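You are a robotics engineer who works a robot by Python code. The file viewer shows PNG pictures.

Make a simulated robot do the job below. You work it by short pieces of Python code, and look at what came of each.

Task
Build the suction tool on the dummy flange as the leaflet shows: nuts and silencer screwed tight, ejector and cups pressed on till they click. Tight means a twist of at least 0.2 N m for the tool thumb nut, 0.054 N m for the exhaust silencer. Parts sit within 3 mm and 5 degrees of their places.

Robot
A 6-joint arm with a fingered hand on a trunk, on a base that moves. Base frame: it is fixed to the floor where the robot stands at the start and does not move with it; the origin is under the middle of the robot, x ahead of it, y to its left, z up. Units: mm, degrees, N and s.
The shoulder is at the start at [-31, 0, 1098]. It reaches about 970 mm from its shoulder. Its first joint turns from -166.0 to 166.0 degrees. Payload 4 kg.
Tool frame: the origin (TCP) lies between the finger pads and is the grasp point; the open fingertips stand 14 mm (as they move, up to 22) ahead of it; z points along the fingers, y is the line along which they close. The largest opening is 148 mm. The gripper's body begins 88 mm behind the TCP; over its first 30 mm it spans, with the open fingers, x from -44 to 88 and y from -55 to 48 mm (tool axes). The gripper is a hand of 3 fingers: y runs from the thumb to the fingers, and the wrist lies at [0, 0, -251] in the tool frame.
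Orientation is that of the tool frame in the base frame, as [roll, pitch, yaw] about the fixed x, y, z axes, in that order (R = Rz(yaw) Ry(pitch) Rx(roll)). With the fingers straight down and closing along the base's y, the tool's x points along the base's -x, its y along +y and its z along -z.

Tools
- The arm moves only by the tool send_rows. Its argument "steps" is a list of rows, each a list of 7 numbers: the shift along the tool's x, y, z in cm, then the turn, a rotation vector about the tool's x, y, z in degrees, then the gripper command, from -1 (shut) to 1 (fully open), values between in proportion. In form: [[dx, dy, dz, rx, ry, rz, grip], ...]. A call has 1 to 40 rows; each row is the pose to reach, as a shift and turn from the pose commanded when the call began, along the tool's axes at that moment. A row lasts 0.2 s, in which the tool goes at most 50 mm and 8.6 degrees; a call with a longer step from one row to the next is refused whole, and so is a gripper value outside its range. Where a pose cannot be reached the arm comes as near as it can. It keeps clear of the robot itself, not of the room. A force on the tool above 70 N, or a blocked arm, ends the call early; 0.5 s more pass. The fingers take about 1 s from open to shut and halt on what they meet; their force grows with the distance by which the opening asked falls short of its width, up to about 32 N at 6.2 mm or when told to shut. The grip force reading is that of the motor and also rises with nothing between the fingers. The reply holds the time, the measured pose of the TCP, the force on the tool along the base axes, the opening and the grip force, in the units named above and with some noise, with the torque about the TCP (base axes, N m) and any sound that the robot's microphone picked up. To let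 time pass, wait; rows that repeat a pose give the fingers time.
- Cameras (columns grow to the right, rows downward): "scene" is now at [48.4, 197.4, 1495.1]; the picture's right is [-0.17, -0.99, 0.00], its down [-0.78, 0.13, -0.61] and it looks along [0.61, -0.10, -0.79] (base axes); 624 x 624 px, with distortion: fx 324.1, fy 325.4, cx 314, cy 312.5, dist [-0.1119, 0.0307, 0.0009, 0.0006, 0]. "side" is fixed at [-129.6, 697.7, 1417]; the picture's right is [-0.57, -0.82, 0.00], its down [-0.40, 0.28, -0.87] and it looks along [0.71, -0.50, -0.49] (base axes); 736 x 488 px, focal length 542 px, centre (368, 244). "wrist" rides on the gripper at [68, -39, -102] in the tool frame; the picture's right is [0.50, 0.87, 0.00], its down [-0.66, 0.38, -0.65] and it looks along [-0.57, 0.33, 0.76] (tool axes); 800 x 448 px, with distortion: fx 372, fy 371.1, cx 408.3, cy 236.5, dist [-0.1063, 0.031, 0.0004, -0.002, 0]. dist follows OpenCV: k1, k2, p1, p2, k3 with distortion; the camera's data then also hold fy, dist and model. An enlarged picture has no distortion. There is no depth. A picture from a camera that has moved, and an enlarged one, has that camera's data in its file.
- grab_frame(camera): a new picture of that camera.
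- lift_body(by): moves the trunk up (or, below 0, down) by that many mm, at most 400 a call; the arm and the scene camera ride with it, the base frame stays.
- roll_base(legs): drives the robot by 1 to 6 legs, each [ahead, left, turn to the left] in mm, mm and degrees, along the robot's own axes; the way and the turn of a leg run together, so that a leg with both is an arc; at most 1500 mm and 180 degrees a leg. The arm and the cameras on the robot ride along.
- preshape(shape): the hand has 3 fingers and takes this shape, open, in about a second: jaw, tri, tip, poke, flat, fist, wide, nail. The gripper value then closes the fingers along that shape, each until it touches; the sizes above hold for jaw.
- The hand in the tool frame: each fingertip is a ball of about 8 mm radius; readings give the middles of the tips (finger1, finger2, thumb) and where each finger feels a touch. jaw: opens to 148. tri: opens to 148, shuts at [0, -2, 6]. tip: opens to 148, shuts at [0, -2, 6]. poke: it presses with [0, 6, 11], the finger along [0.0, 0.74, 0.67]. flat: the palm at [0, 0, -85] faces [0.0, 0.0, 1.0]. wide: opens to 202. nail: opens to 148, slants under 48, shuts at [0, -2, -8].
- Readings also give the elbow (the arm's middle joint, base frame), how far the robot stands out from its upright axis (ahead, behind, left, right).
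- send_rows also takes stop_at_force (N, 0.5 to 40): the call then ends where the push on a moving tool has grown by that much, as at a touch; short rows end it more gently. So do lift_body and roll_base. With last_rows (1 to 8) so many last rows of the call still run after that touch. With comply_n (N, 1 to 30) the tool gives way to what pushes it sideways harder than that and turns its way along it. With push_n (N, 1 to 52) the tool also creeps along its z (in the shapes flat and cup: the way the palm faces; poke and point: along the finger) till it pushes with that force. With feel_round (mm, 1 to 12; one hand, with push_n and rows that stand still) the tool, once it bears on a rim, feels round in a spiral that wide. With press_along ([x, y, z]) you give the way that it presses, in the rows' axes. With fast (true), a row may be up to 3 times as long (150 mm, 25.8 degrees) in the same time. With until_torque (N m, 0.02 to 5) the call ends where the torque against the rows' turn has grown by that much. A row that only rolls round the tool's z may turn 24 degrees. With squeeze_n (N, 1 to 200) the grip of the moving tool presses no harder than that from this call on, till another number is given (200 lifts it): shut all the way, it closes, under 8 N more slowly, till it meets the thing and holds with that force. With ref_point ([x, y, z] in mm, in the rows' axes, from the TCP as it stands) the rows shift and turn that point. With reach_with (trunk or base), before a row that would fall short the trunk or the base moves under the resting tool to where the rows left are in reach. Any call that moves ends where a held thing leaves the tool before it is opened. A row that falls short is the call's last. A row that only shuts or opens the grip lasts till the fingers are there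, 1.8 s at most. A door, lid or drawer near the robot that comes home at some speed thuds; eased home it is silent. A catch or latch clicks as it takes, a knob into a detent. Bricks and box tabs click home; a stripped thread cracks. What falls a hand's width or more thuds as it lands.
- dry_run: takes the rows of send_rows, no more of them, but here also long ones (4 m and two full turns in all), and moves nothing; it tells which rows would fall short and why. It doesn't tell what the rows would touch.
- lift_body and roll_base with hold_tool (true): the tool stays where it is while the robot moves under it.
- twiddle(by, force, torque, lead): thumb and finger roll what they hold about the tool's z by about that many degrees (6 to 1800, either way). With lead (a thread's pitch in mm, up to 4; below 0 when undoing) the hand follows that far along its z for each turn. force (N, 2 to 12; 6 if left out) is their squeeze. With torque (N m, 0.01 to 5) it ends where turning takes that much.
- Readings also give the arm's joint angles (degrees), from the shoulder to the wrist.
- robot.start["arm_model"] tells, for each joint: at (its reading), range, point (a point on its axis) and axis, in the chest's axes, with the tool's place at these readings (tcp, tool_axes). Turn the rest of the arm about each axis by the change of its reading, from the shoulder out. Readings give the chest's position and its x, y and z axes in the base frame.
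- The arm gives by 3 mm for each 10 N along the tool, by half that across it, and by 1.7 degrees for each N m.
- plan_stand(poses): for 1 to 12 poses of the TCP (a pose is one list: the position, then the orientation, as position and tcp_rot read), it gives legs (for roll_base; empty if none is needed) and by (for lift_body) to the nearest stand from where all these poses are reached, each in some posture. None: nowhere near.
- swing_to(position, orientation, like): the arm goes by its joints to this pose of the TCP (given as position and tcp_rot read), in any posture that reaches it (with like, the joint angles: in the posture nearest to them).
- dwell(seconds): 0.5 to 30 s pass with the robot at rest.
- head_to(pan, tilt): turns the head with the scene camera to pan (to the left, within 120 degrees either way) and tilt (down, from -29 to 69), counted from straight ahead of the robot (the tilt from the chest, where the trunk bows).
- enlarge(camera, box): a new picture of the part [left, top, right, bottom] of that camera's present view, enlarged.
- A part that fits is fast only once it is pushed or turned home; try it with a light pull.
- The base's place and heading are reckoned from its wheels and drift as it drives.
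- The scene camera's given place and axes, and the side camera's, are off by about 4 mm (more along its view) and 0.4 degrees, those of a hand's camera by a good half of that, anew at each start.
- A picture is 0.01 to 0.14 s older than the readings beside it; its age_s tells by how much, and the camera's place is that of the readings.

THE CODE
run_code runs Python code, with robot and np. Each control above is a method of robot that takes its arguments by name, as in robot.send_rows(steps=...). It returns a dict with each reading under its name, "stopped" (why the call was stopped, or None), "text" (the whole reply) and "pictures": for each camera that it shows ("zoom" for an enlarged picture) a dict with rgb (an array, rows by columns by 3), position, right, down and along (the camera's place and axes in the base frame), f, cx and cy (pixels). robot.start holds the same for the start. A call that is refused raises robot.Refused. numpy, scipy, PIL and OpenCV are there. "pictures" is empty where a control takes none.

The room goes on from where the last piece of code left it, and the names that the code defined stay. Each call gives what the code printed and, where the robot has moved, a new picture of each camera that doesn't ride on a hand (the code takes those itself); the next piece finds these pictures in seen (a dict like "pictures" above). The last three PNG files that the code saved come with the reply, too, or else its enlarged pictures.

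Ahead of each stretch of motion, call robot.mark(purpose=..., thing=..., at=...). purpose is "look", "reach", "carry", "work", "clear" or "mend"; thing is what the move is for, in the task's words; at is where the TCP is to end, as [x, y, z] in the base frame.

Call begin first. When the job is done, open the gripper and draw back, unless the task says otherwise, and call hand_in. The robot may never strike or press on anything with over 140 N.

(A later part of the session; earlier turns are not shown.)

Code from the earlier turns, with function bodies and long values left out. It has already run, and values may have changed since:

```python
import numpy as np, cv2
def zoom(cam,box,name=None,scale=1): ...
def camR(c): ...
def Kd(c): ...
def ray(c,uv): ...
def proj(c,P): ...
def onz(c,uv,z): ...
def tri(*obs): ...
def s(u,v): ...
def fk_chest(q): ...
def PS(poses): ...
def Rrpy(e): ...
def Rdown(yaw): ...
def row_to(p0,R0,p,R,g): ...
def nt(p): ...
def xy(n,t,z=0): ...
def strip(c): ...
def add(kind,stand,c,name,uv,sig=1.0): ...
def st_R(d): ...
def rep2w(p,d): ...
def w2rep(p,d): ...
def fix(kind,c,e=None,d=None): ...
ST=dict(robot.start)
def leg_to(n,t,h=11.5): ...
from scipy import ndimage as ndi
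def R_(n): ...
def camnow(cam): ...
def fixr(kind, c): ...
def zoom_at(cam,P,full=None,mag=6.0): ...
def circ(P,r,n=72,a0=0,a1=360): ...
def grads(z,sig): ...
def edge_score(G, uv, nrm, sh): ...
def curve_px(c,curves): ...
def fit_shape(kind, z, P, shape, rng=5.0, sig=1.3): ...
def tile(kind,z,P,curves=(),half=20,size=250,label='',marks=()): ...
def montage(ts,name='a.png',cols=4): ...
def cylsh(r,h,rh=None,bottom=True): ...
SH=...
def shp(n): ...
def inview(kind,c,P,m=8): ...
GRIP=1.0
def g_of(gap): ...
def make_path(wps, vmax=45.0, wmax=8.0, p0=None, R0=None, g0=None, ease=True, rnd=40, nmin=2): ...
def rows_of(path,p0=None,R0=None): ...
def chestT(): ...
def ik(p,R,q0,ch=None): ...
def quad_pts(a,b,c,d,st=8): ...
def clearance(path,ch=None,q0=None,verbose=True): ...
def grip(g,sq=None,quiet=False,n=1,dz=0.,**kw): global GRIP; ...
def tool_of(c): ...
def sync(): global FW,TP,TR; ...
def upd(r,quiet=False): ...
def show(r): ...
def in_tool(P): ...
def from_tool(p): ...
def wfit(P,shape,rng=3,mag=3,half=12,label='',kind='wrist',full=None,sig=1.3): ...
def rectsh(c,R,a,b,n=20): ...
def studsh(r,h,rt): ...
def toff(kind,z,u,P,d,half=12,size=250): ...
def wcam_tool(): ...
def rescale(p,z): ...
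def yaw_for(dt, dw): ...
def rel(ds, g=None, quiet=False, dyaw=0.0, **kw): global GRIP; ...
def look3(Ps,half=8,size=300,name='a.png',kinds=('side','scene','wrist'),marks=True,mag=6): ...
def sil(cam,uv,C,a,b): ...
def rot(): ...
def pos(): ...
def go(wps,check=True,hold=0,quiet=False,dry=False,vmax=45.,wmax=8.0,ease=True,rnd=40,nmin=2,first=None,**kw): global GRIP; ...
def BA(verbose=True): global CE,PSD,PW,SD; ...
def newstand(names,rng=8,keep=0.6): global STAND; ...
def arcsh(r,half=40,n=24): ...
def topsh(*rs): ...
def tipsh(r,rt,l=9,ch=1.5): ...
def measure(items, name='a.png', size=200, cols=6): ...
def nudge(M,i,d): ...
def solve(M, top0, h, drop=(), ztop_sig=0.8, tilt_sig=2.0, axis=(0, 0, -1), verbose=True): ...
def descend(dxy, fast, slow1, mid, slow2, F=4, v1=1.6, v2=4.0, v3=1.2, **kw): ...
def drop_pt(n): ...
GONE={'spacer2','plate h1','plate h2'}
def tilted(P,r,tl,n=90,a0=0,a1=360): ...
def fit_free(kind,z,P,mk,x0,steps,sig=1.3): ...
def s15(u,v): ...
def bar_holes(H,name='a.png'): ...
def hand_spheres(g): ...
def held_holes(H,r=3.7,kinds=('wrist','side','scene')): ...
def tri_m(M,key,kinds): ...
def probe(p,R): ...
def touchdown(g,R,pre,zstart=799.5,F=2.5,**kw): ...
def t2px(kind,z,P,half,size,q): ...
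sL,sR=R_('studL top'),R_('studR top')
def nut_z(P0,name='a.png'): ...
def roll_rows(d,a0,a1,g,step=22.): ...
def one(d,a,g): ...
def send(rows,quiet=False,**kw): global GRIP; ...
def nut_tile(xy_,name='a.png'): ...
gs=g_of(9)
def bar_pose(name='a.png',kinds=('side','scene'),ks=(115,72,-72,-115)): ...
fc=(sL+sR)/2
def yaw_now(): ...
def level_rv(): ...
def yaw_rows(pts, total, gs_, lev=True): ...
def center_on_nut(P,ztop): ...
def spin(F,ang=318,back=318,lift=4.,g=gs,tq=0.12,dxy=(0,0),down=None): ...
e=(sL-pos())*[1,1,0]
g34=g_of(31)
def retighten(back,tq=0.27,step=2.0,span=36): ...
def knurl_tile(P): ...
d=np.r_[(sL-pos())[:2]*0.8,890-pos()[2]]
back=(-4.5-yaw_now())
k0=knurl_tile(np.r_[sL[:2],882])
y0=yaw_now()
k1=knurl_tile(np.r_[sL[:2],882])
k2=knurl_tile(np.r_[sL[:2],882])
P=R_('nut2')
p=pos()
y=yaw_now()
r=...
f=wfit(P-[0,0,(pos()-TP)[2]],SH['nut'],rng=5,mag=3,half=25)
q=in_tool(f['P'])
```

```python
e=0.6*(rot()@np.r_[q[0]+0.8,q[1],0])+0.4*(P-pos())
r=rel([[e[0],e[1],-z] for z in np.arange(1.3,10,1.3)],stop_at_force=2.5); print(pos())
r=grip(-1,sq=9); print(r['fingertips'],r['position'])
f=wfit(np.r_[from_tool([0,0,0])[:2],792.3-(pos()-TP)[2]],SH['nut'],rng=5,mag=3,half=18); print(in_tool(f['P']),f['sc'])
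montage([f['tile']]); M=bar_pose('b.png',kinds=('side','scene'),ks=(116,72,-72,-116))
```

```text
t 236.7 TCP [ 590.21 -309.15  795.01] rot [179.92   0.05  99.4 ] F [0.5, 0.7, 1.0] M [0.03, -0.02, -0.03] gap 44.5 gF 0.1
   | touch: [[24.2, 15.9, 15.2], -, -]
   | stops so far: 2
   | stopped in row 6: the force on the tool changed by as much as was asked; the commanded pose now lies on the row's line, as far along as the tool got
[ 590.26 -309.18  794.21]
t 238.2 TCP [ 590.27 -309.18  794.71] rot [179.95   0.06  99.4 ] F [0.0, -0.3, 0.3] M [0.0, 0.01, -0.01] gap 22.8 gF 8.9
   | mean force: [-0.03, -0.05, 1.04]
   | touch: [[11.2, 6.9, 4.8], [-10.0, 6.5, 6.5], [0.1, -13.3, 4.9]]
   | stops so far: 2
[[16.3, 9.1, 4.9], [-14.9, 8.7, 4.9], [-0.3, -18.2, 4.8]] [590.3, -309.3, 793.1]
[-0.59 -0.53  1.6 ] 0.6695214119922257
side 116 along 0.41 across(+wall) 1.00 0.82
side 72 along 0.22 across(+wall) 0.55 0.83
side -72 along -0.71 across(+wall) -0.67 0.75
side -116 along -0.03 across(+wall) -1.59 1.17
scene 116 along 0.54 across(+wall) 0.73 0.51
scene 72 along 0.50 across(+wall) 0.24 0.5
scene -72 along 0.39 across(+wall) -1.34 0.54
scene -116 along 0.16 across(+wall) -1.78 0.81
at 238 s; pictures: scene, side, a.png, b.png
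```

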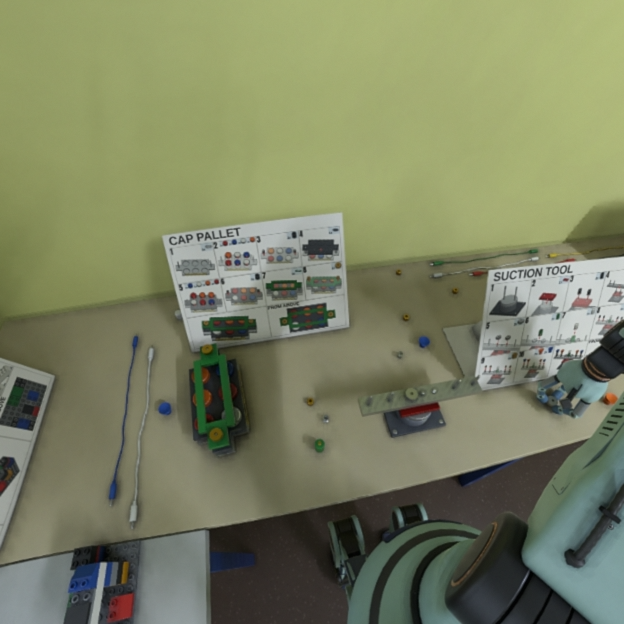

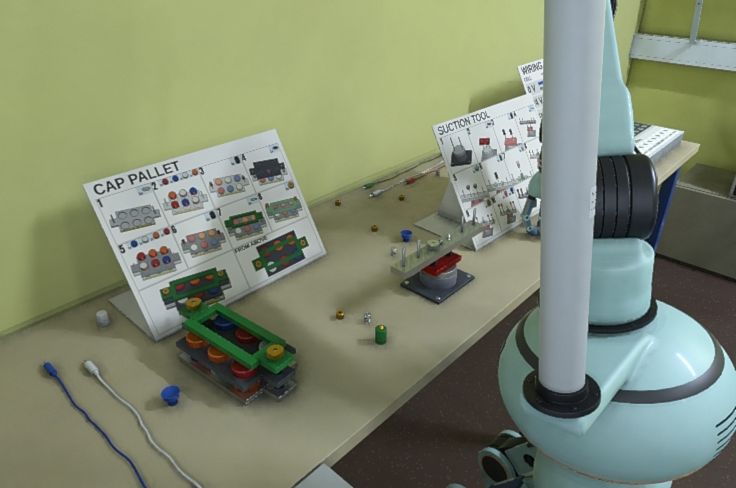

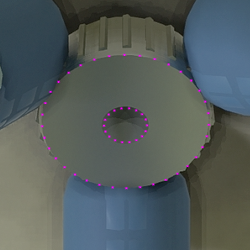

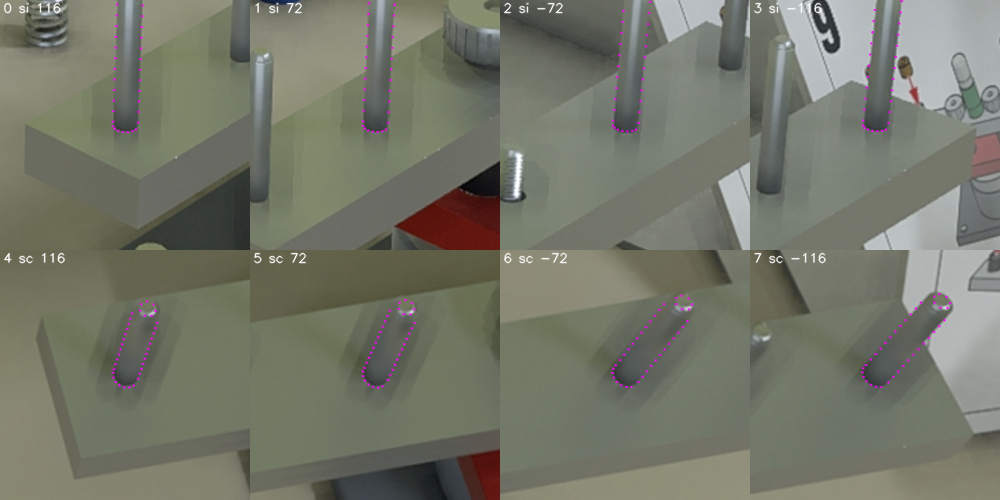

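```python
GONE.add('nut2'); HELD=np.array([0,-0.4,2.0]); Rg=Rdown(212); tg=np.r_[sR[:2],sR[2]+21+16]-Rg@(HELD*[1,1,0])
robot.mark(purpose='carry',thing='tool thumb nut',at=[float(sR[0]),float(sR[1]),893.])
p=pos()
r=go([(p+[0,0,95],Rdown(118)),(xy(525,-270,950),Rdown(165)),(tg+[0,-8,28],Rdown(208)),(tg,Rg)],rnd=35,hold=1); print(tg,pos(),r['fingertips'])
look3([from_tool([0,0,20])],half=45,size=450,marks=False,name='b.png')
T0=from_tool(HELD)
M=measure([('wrist','top',T0,SH['nut'],3,15),('wrist','studR',sR,tipsh(3,1.9),2.5,8),('wrist','nutL',np.r_[sL[:2],886],SH['nut'],3,15),('side','top',T0,SH['nut'],3,15),('scene','top',T0,SH['nut'],3,15)])
T,B,x=solve(M,T0,13.5); print('err',T-sR)
```

```text
rows 17 ik err 0.0 q end [  18.    5.    0.  137.    5.   30. -133.] {'sucleaf': (51.5, 'hand4', 0)}
t 242.1 TCP [575.15  14.61 922.73] rot [ 179.87   -0.05 -148.1 ] F [0.0, -0.2, -0.2] M [0.0, -0.02, -0.03] gap 22.4 gF 9.0
   | touch: [[11.4, 6.5, 4.8], [-9.7, 6.9, 4.8], [-0.1, -12.0, 4.6]]
   | stops so far: 2
[575.41  14.51 921.67] [575.12  14.4  922.62] [[16.3, 9.1, 4.9], [-14.9, 8.7, 4.9], [-0.3, -18.2, 4.8]]
shot [ 0.02 -0.83 -0.14] top [575.99  13.99 920.83] +- [0.17 0.13 0.16] tilt [-0. -0.] +- [2. 2.] bottom [575.99  13.99 907.33] 
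 res [-0.3  0.1  0.  -0.1  0.2 -0.1 -0.8 -0.2  0.4  1.1]
err [ 0.37 -0.18 36.15]
at 242 s; pictures: scene, side, b.png, a.png
```

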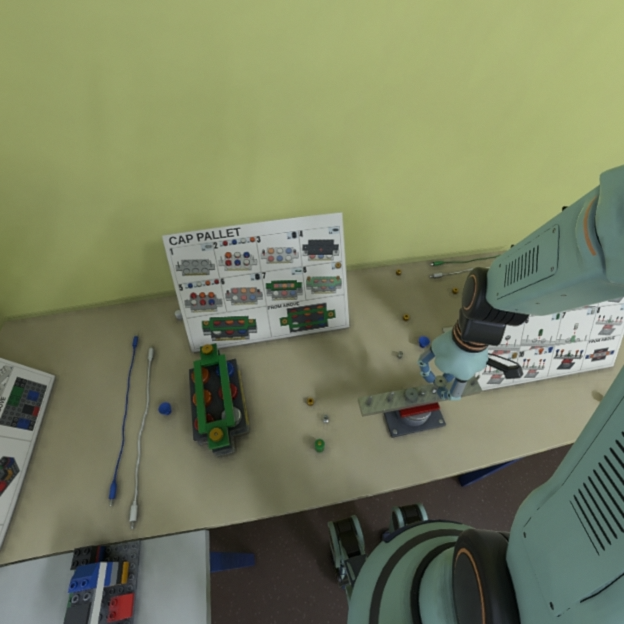

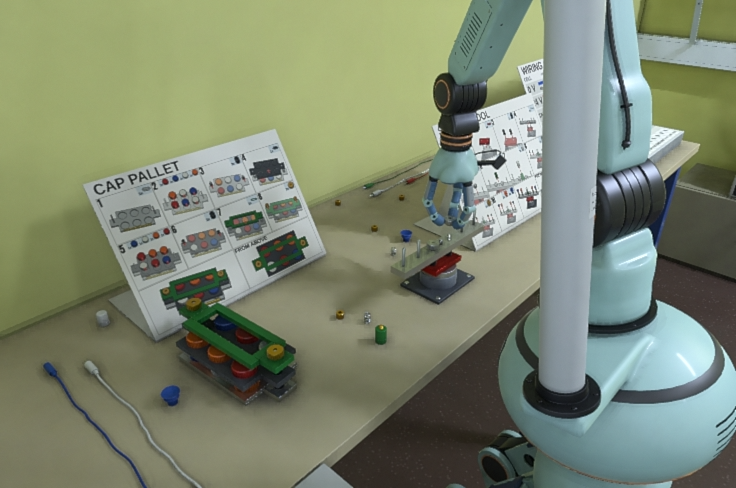

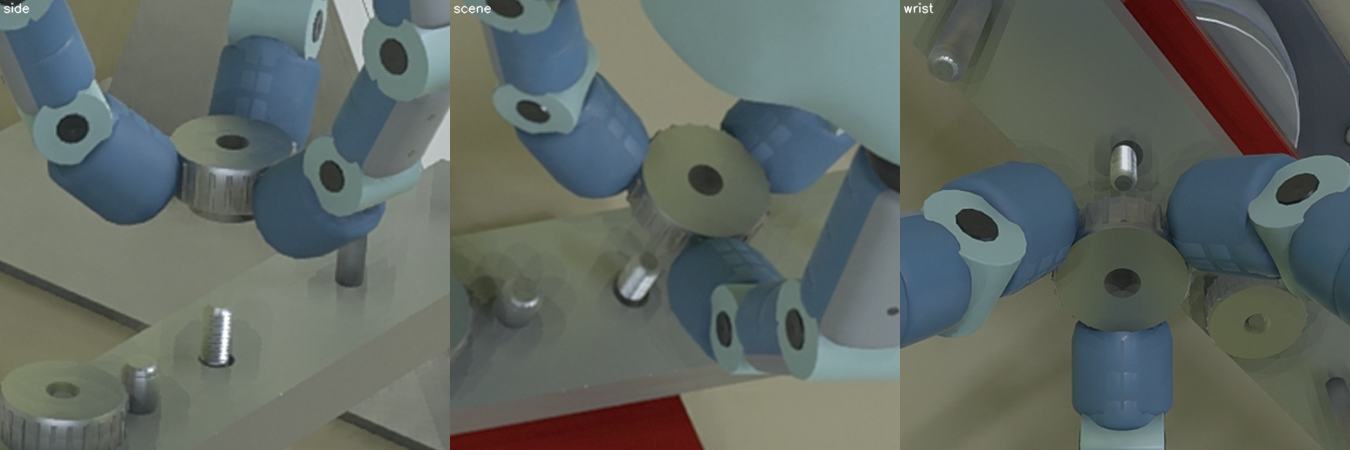

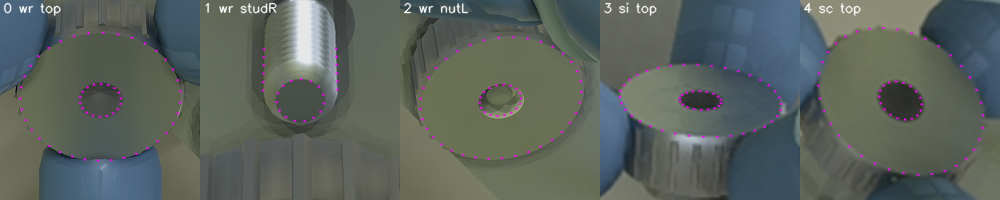

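```python
e=T-sR
r=descend(-e[:2],20,27,0,33.5,F=2.8,v1=1.6,v3=0.9); print(pos())
zt=nut_z(np.r_[sR[:2],890.2])
assert zt<891.5
robot.mark(purpose='work',thing='tool thumb nut',at=[float(sR[0]),float(sR[1]),903.])
f=wfit(np.r_[sR[:2],zt-(pos()-TP)[2]],SH['nut'],rng=4,mag=3,half=18); q=in_tool(f['P']); print('nut in tool',q,'by readings',sR-pos())
e=(TR@[q[0]+0.7,q[1],0])*0.5+0.5*np.r_[(sR-pos())[:2],0]
up=np.r_[e[:2],zt+21-pos()[2]]; g32=g_of(32); back=-162-ST['joint angles'][6]; print(back)
r=send(one([0,0,0],0,g32)+one(up*[1,1,.6],0,g32)+one(up,0,g32)+one(up,0,gs)+roll_rows(up,0,back,gs)); print(r['fingertips'],pos(),r['joint angles'])
nut_tile(sR[:2],'b.png')
```

```text
t 245.6 TCP [576.81  14.7  892.83] rot [ 179.91   -0.03 -148.35] F [0.2, -0.2, -2.5] M [-0.03, -0.04, 0.0] gap 22.4 gF 9.3
   | touch: [[11.0, 5.5, 5.3], [-9.5, 6.4, 4.6], [0.3, -11.6, 4.7]]
   | stops so far: 2
   | stopped in row 15: the force on the tool changed by as much as was asked; the commanded pose now lies on the row's line, as far along as the tool got
went down 29.8 of 33.5
[576.2   14.45 892.81]
nut top z 890.14 lateral [0.11 0.12] sc 0.9
nut in tool [-1.05  0.01  2.67] by readings [-0.58 -0.28 -8.14]
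-29.099999999999994
t 249.4 TCP [574.75  15.9  911.13] rot [ 179.74   -0.13 -118.65] F [0.2, 1.5, -0.3] M [-0.02, -0.02, -0.01] gap 8.5 gF 0.2
   | stops so far: 2
[[11.6, 5.7, 6.1], [-10.8, 6.4, 5.6], [0.5, -12.9, 6.6]] [575.02  14.7  911.21] [17.4, 6.6, 0.0, 137.1, 5.2, 28.1, -161.6]
at 249 s; pictures: scene, side, a.png, b.png
```

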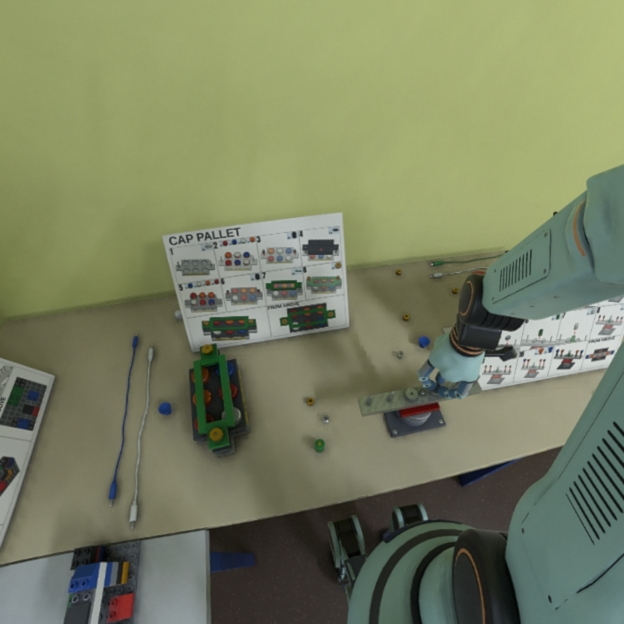

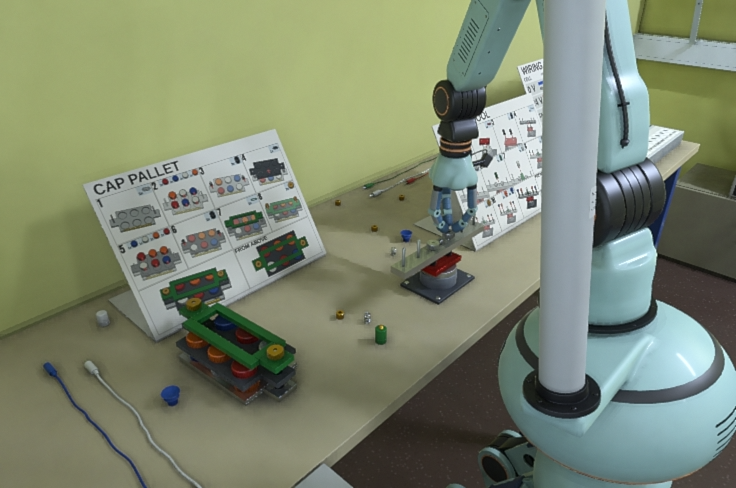

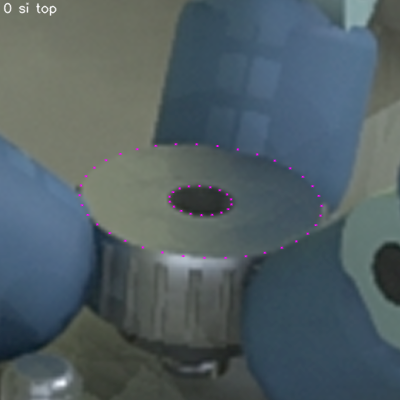

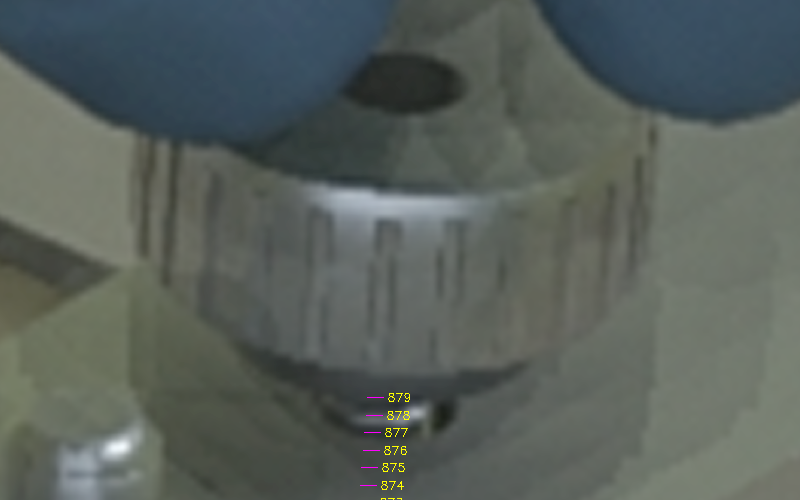

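```python
gs=g_of(8)
def boss_z(P,z0):
    M=measure([('side','boss',np.r_[P[:2],z0],arcsh(9.5,38),1.5,15)],'c.png',size=300); o,v=ray(fixr('side',M[0]['z']),M[0]['u'])
    s_=((P[:2]-o[:2])@v[:2])/(v[:2]@v[:2]); print('boss z',(o+v*s_)[2].round(2),round(M[0]['sc'],2)); return (o+v*s_)[2]
b0=boss_z(sR,877)
r=spin(13,ang=322,back=0,down=5,g=gs,dxy=(sR-pos())[:2]*0.6); print(r['fingertips'])
b1=boss_z(sR,b0-0.9)
nut_tile(sR[:2],'b.png')
```

```text
boss z 878.57 0.97
t 253.3 TCP [574.97  15.26 905.43] rot [179.75   0.3  -80.85] F [-1.5, -0.8, 11.7] M [-0.04, 0.08, 0.04] gap 7.6 gF 0.1
   | touch: [[9.6, 2.6, 15.5], [-9.0, 3.9, 15.0], -]
   | stops so far: 2
[575.29  14.88 905.97] [17.6, 7.5, 0.0, 137.2, 6.2, 27.1, 159.3]
[[10.5, 6.2, 6.3], [-8.8, 5.6, 6.3], [0.5, -12.9, 6.6]]
boss z 877.75 0.96
at 253 s; pictures: scene, side, c.png, b.png
```

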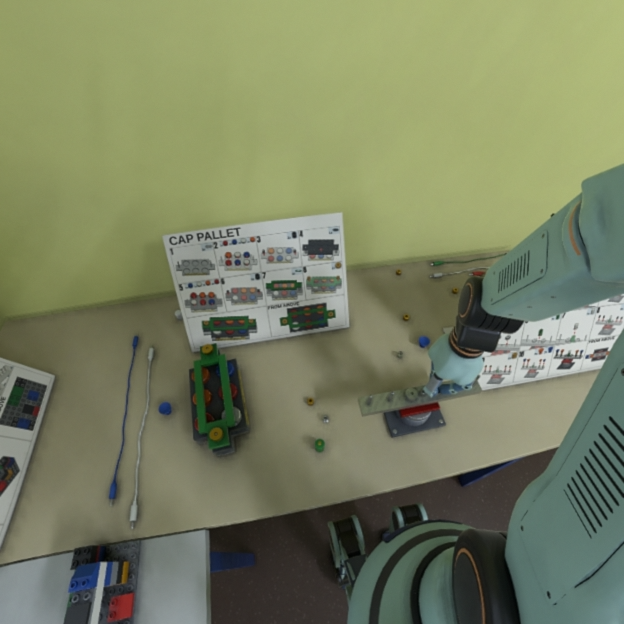

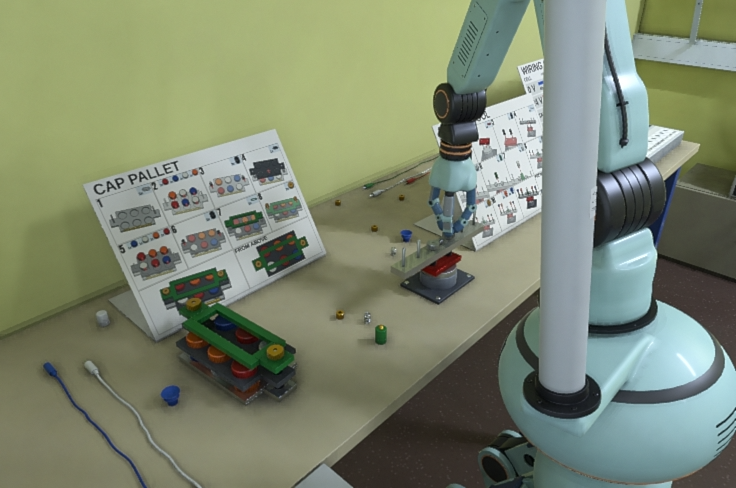

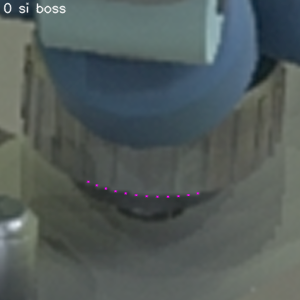

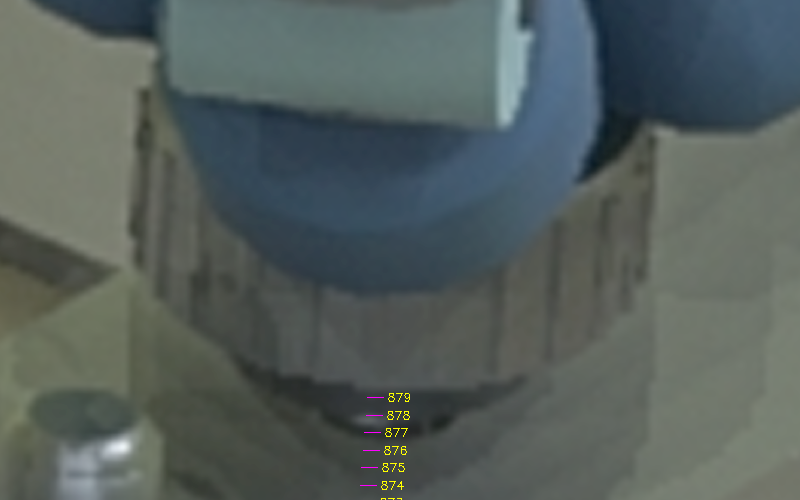

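```python
b=b1
for i in range(3):
    r=spin(13,ang=322,back=322,g=gs,dxy=(sR-pos())[:2]*0.5,tq=0.1); nb=boss_z(sR,b-0.85)
    if r['stopped'] or b-nb<0.5: b=nb; break
    b=nb
print(r['fingertips'],'left to go',b-874.42)
nut_tile(sR[:2],'b.png')
```

```text
t 260.7 TCP [576.71  15.64 904.12] rot [179.86   0.19 -80.67] F [-1.6, 0.6, 11.4] M [0.05, 0.09, 0.06] gap 8.8 gF 0.0
   | touch: [[9.8, 4.1, 14.1], [-10.4, 3.8, 14.4], -]
   | stops so far: 2
[576.76  14.87 904.11] [17.5, 7.8, 0.0, 137.1, 6.0, 26.8, 159.4]
boss z 876.95 0.94
t 268.3 TCP [575.81  14.   903.56] rot [179.89  -0.01 -80.56] F [1.3, 0.9, 15.2] M [0.09, 0.05, -0.03] gap 6.8 gF 0.0
   | touch: [[9.3, 3.8, 15.1], [-8.5, 4.8, 13.7], -]
   | stops so far: 2
[576.25  13.45 903.88] [17.5, 7.7, 0.0, 137.3, 5.7, 26.6, 159.5]
boss z 876.15 0.87
t 275.7 TCP [573.55  14.59 901.71] rot [179.61   0.28 -80.4 ] F [-3.4, 0.4, 12.4] M [0.12, 0.1, 0.04] gap 9.0 gF 0.1
   | touch: [[12.2, 3.7, 14.8], [-10.3, 4.5, 15.4], [1.3, -14.0, 14.2]]
   | stops so far: 2
[573.87  14.64 902.45] [17.5, 8.0, 0.0, 137.4, 6.1, 26.7, 159.1]
boss z 875.8 0.75
[[10.4, 7.5, 6.1], [-11.0, 6.2, 6.3], [0.2, -13.0, 6.0]] left to go 1.3845745254902795
at 276 s; pictures: scene, side, c.png, b.png
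```

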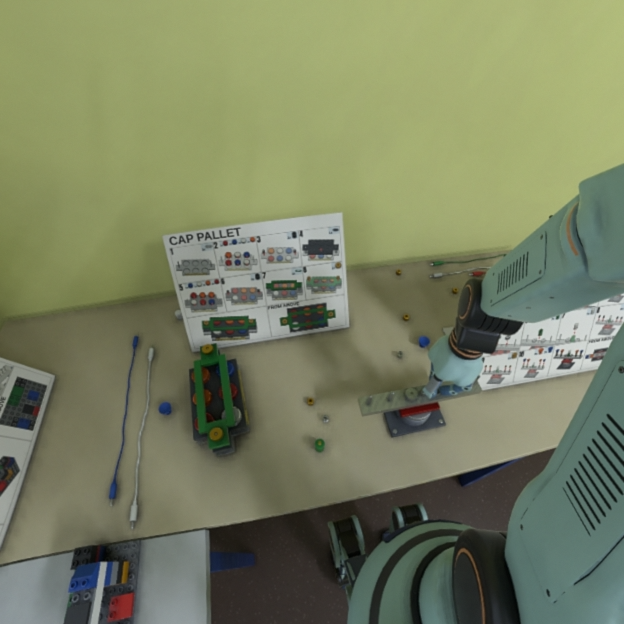

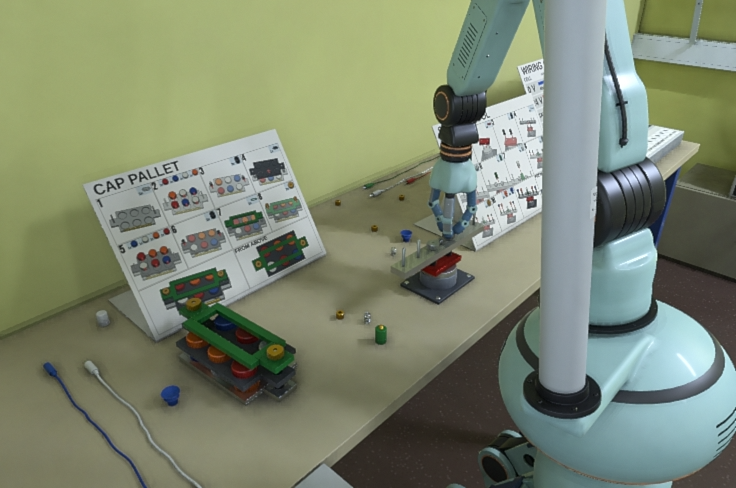

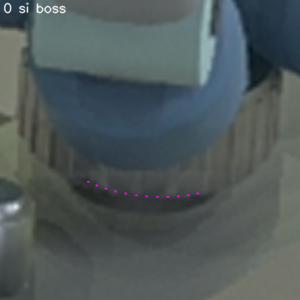

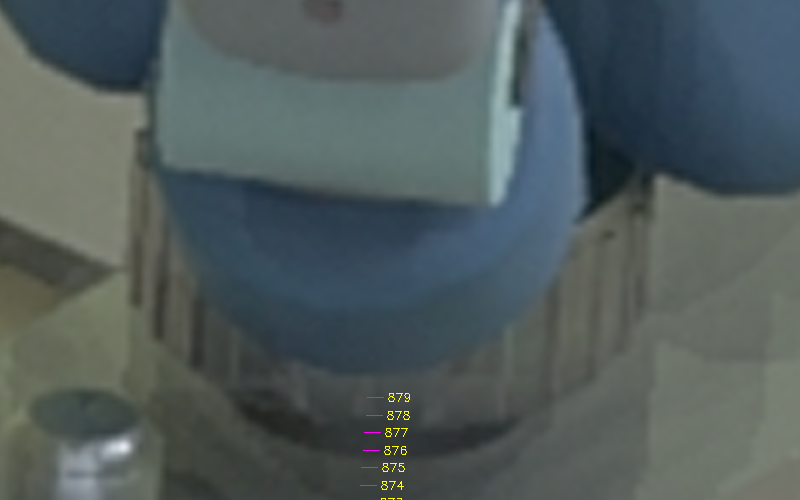

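```python
for i in range(2):
    d=[0,0,4]; send(one(d,0,gs)+roll_rows(d,0,-322,gs,23.5),quiet=True)
    e=(sR-pos())[:2]; print('off',e)
    r=spin(14,ang=322 if b-874.42>0.75 else min(322,(b-874.42)*400+60),back=0,g=gs,dxy=e*0.7,tq=0.09); nb=boss_z(sR,b-0.6); gain=b-nb; b=nb
    if r['stopped'] or gain<0.5 or b<874.6: break
print(r['fingertips'],'left to go',b-874.42)
nut_tile(sR[:2],'b.png')
```

```text
off [ 3.07 -1.04]
t 283.1 TCP [575.28  14.   902.86] rot [179.74   0.32 -80.41] F [-2.9, 1.5, 12.0] M [0.0, 0.11, -0.01] gap 8.4 gF 0.0
   | touch: [[8.1, 5.0, 13.6], [-9.4, 3.1, 13.3], -]
   | stops so far: 2
[575.49  13.65 902.68] [17.7, 8.1, 0.0, 137.0, 6.3, 26.8, 158.7]
boss z 875.69 0.84
[[9.9, 4.7, 5.1], [-9.2, 7.4, 5.2], [-0.1, -13.5, 7.2]] left to go 1.2743220584043229
at 283 s; pictures: scene, side, c.png, b.png
```

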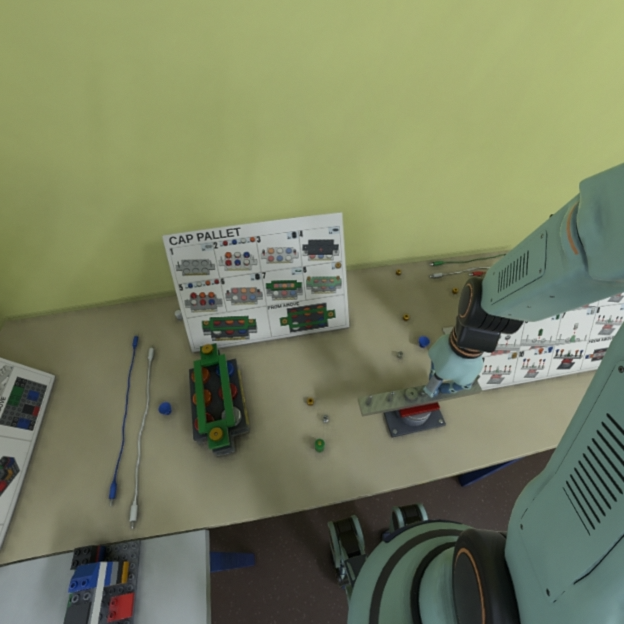

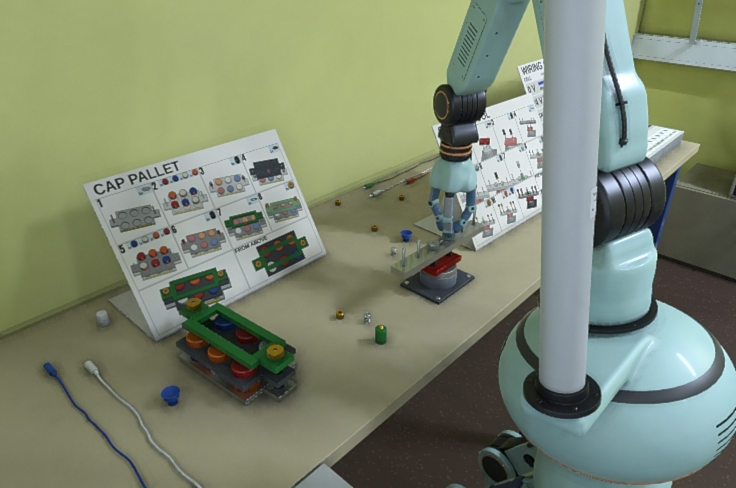

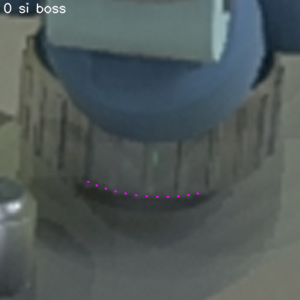

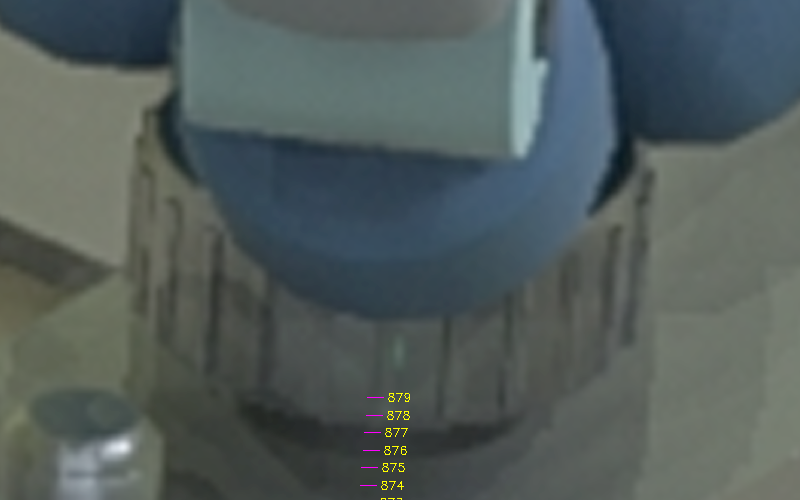

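```python
d=[0,0,6]; back=54.3-yaw_now()
send(one(d,0,gs)+roll_rows(d,0,-back+12,gs,23.5),quiet=True)
r=go([(np.r_[sR[:2],908],Rdown(50),g_of(35)),(np.r_[sR[:2],891],Rdown(54.3))],rnd=4,vmax=10); print(r['fingertips'],pos(),r['joint angles'])
zt=nut_z(np.r_[sR[:2],887],'c.png'); zl=nut_z(np.r_[sL[:2],886],'c.png')
f=wfit(np.r_[sR[:2],zt-(pos()-TP)[2]],SH['nut'],rng=4,mag=3,half=18); q=in_tool(f['P']); print('nut in tool',q,'by readings',in_tool(sR)+in_tool(TP)-in_tool(pos()))
look3([np.r_[(sR[:2]*3+sL[:2])/4,880]],half=40,size=650,marks=False,name='b.png')
```

```text
rows 5 ik err 0.0 q end [ 17.  10.   0. 138.   6.  24.  24.] {}
t 286.3 TCP [576.08  14.47 891.61] rot [179.85   0.26  54.24] F [0.8, -0.1, 0.0] M [0.02, 0.02, 0.03] gap 34.1 gF 0.1
   | stops so far: 2
[[21.8, 13.1, 5.6], [-22.0, 13.4, 6.2], [0.1, -24.8, 6.8]] [575.59  13.73 891.95] [17.2, 9.5, 0.0, 137.8, 6.0, 24.3, 24.7]
nut top z 886.55 lateral [0.66 0.68] sc 0.4
nut top z 886.09 lateral [-0.04 -0.04] sc 0.8
nut in tool [-1.48  0.43  5.41] by readings [ 0.41 -0.24  7.28]
at 286 s; pictures: scene, side, c.png, b.png
```

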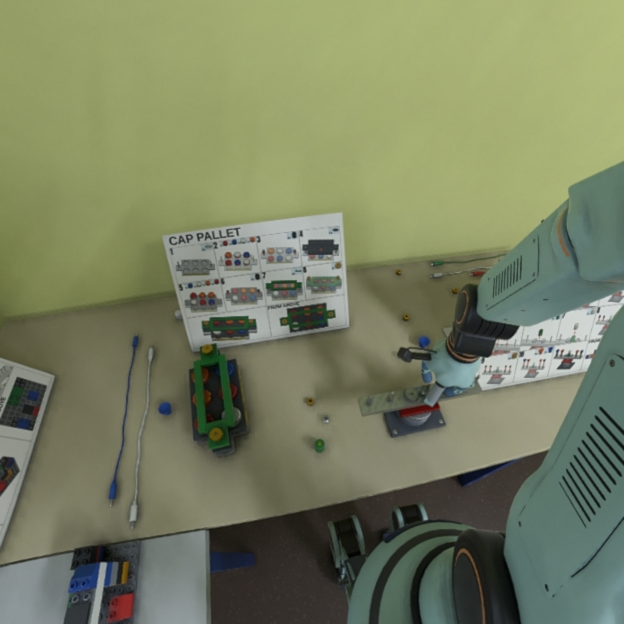

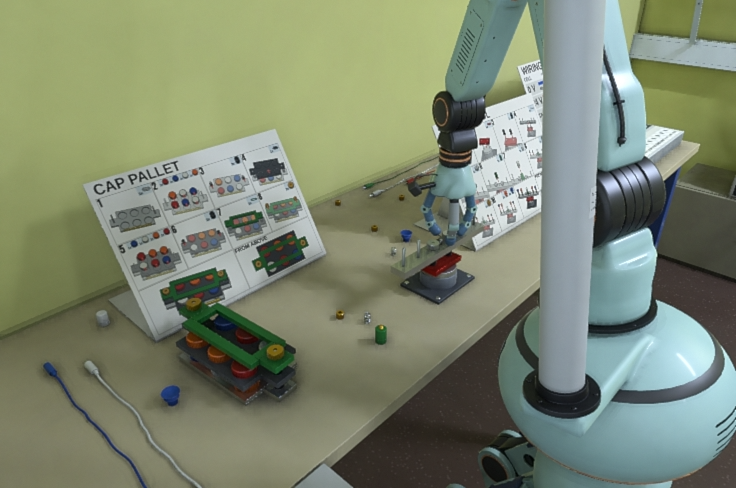

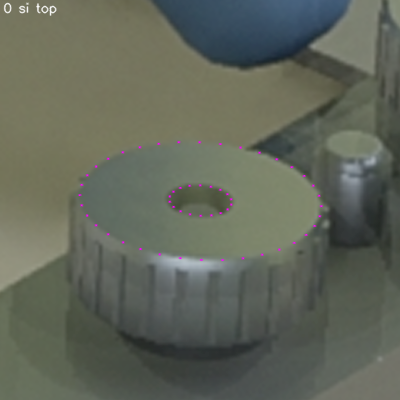

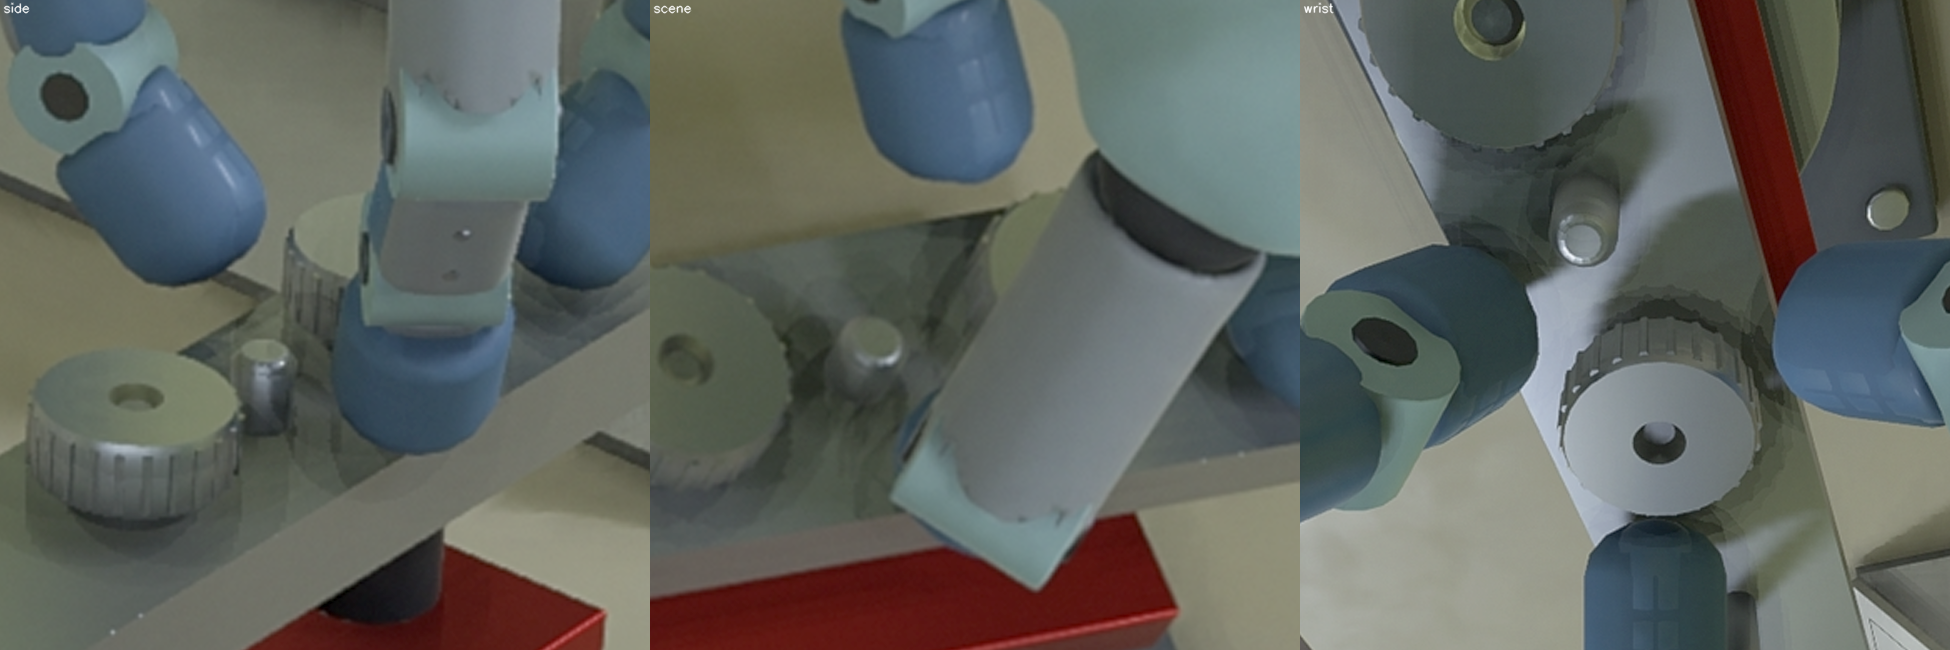

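```python
def knurl_phase(P,ztop):
    # angle of the knurl pattern in the base frame, from the hand camera (24 ribs)
    z=zoom_at('wrist',np.r_[P[:2],ztop-3],FW,3.5); c=fixr('wrist',z); u,Q,sc=fit_shape('wrist',z,np.r_[P[:2],ztop],topsh(3.1),rng=3)
    d=c['position']-Q; a0=np.degrees(np.arctan2(d[1],d[0])); an=np.arange(a0-24,a0+24,.25)
    g=z['rgb'].astype(float).mean(2); prof=0
    for dz in(2.5,3.5,4.5,5.5,6.5):
        uv=proj(c,Q+np.c_[12.7*np.cos(np.radians(an)),12.7*np.sin(np.radians(an)),-dz+0*an]); prof=prof+ndi.map_coordinates(g,[uv[:,1],uv[:,0]],order=1)
    prof=np.abs(ndi.gaussian_filter1d(prof,1.5,order=1)); prof-=prof.mean(); ph=np.degrees(np.angle((prof*np.hanning(len(an))*np.exp(1j*np.radians(an)*24)).sum()))/24
    return ph%15,tile('wrist',z,Q-[0,0,3],[],half=16,size=400)
d=rot()@np.array([-0.4,0.1,0.8])
r=send(one(d,0,GRIP)+one(d,0,-1)*2,squeeze_n=30); print(r['fingertips']); y0=yaw_now()
p0_,k0=knurl_phase(sR,887)
r=send(roll_rows([0,0,0],0,14,-1,2.4)+one([0,0,0],14,-1),until_torque=0.3); print('turned',y0-yaw_now(),r['fingertips'])
p1_,k1=knurl_phase(sR,887); print(p0_,p1_); montage([k0,k1])
```

```text
t 287.7 TCP [575.25  13.32 889.47] rot [179.91   0.26  54.27] F [-1.4, 0.5, 0.2] M [0.03, 0.03, 0.02] gap 19.0 gF 21.0
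   | mean force: [-0.59, 0.28, 0.49]
   | touch: [[11.3, 6.8, 5.8], [-9.9, 5.9, 5.7], [-0.1, -11.3, 5.8]]
   | stops so far: 2
[[14.6, 10.3, 6.1], [-13.8, 7.9, 5.1], [0.3, -17.0, 6.2]]
t 289.2 TCP [575.31  13.9  888.23] rot [-179.7     0.45   40.45] F [-3.5, -1.0, -0.7] M [-0.02, 0.0, 0.0] gap 18.8 gF 30.0
   | touch: [[12.2, 6.0, 4.9], [-10.3, 5.8, 4.8], [-0.1, -11.9, 6.1]]
   | stops so far: 2
turned 13.81011987899263 [[15.2, 9.0, 4.7], [-13.8, 7.9, 5.1], [0.3, -17.0, 6.2]]
1.132631308338833 3.980798359631535
at 289 s; pictures: scene, side, a.png
```

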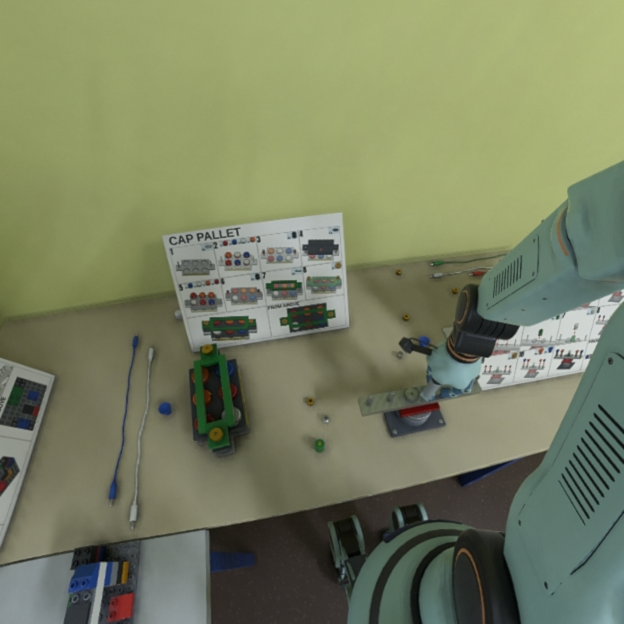

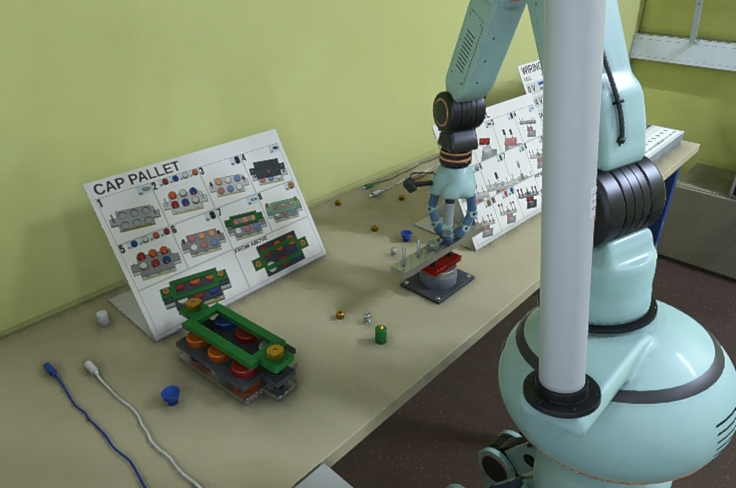

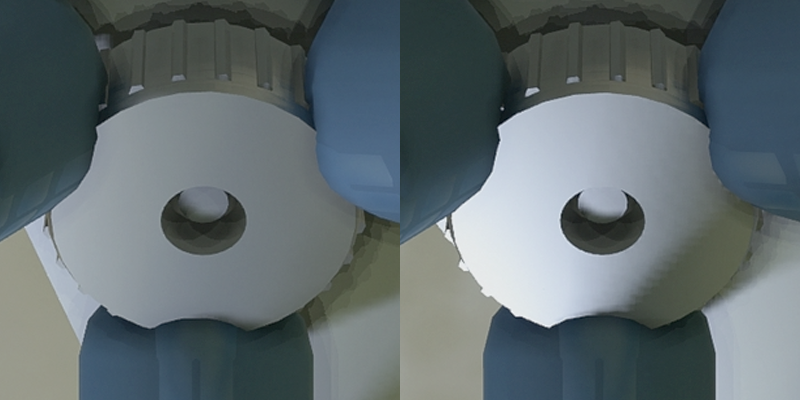

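```python
g33=g_of(33); up=np.r_[(sR-pos())[:2]*0.6,908-pos()[2]]; back=-162-ST['joint angles'][6]
r=send(one([0,0,0],0,g33)+roll_rows(up*[1,1,.5],0,-7,g33)+one(up,-14,g33)+one(up,-14,gs)+roll_rows(up,-14,back,gs,23.5)); print(pos(),r['joint angles'])
b=boss_z(sR,875.7)
r=spin(12,ang=322,back=0,down=5,g=gs,dxy=(sR-pos())[:2]*0.6,tq=0.08); b=boss_z(sR,b-0.85)
print(r['fingertips'],'left to go',b-874.42); nut_tile(sR[:2],'b.png')
```

```text
t 293.7 TCP [576.14  14.34 909.88] rot [-179.92   -0.06 -119.84] F [0.3, -0.1, -0.1] M [-0.01, -0.03, -0.02] gap 7.5 gF 0.0
   | stops so far: 2
[576.32  13.92 909.49] [17.3, 6.9, 0.0, 137.0, 5.3, 27.7, -160.6]
boss z 875.67 1.02
t 297.6 TCP [575.1   15.33 901.57] rot [179.99  -0.03 -81.89] F [-1.1, -2.2, 13.5] M [-0.09, 0.07, 0.06] gap 7.1 gF 0.1
   | touch: [[9.9, 5.0, 15.3], [-9.1, 4.5, 14.7], -]
   | stops so far: 2
[575.35  14.36 902.03] [17.3, 7.9, 0.0, 137.4, 5.5, 26.3, 161.3]
boss z 875.02 0.7
[[10.6, 6.3, 6.1], [-9.6, 7.1, 6.6], [0.0, -12.8, 6.7]] left to go 0.5960336341441916
at 298 s; pictures: scene, side, c.png, b.png
```

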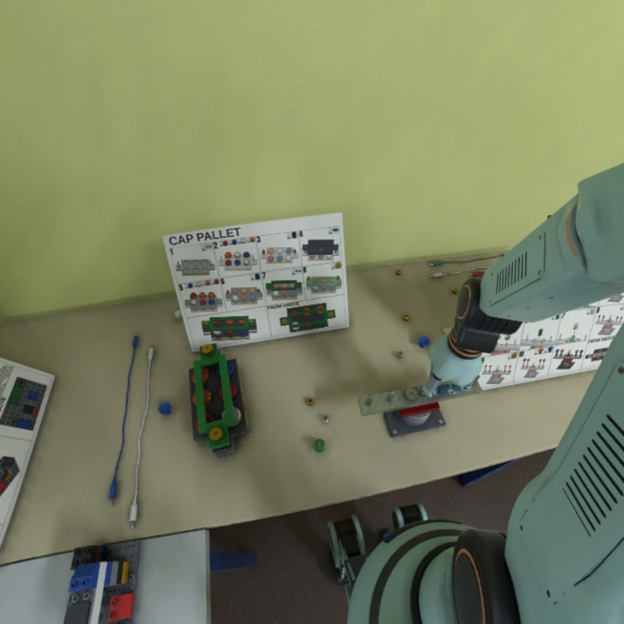

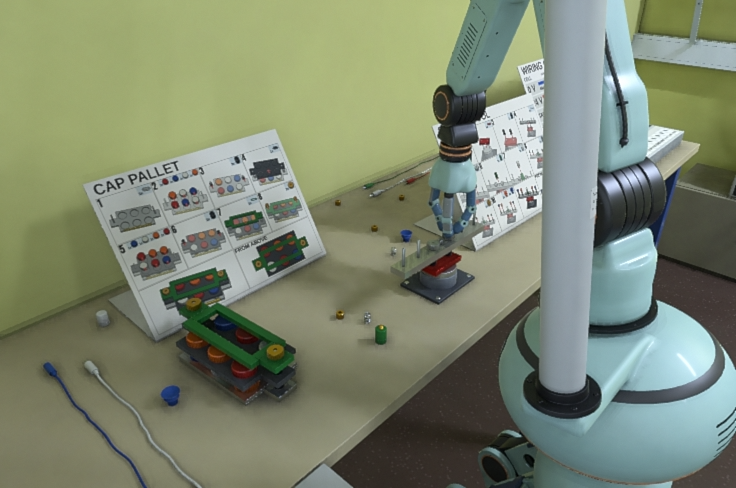

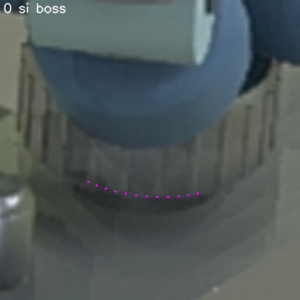

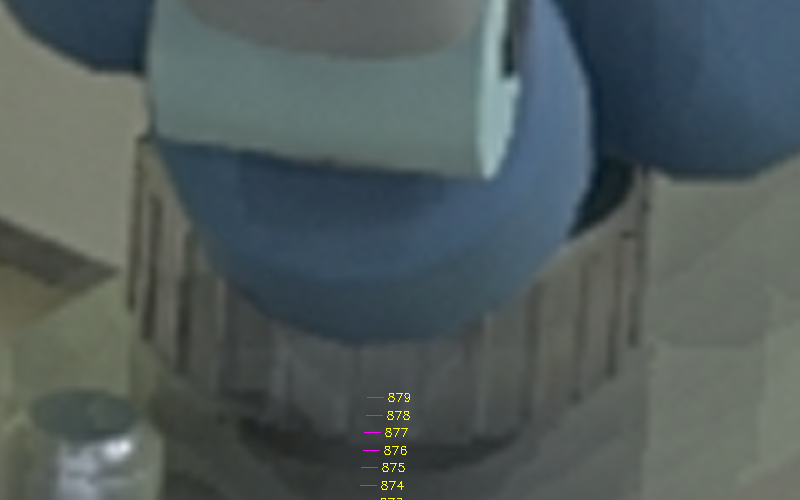

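```python
d=[0,0,9]; send(one(d,0,gs)*2+roll_rows(d,0,-260,gs,23.5),quiet=True); e=(sR-pos())[:2]; print(e,pos())
d=[e[0]*.6,e[1]*.6,901.3-pos()[2]]
r=send(one(d,0,gs)*3+roll_rows(d,0,250,gs,16),push_n=12,until_torque=0.06); print(r['fingertips'],r['joint angles'])
b=boss_z(sR,874.6); nut_tile(sR[:2],'b.png')
```

```text
[ 0.11 -0.51] [575.52  14.68 906.31]
t 305.6 TCP [574.85  10.33 903.29] rot [179.6   -0.16 -71.57] F [-0.1, -3.3, 7.6] M [0.0, 0.05, 0.05] gap 7.2 gF 0.2
   | touch: [-, [-13.1, 3.9, 16.4], -]
   | stops so far: 2
   | stopped in row 19: the torque grew by the amount asked; the commanded pose is now the measured one
[[9.5, 5.7, 4.6], [-14.3, 4.2, 7.6], [0.0, -12.8, 6.7]] [17.6, 7.8, 0.0, 137.2, 5.3, 26.8, 150.9]
boss z 872.98 0.59
at 306 s; pictures: scene, side, c.png, b.png
```

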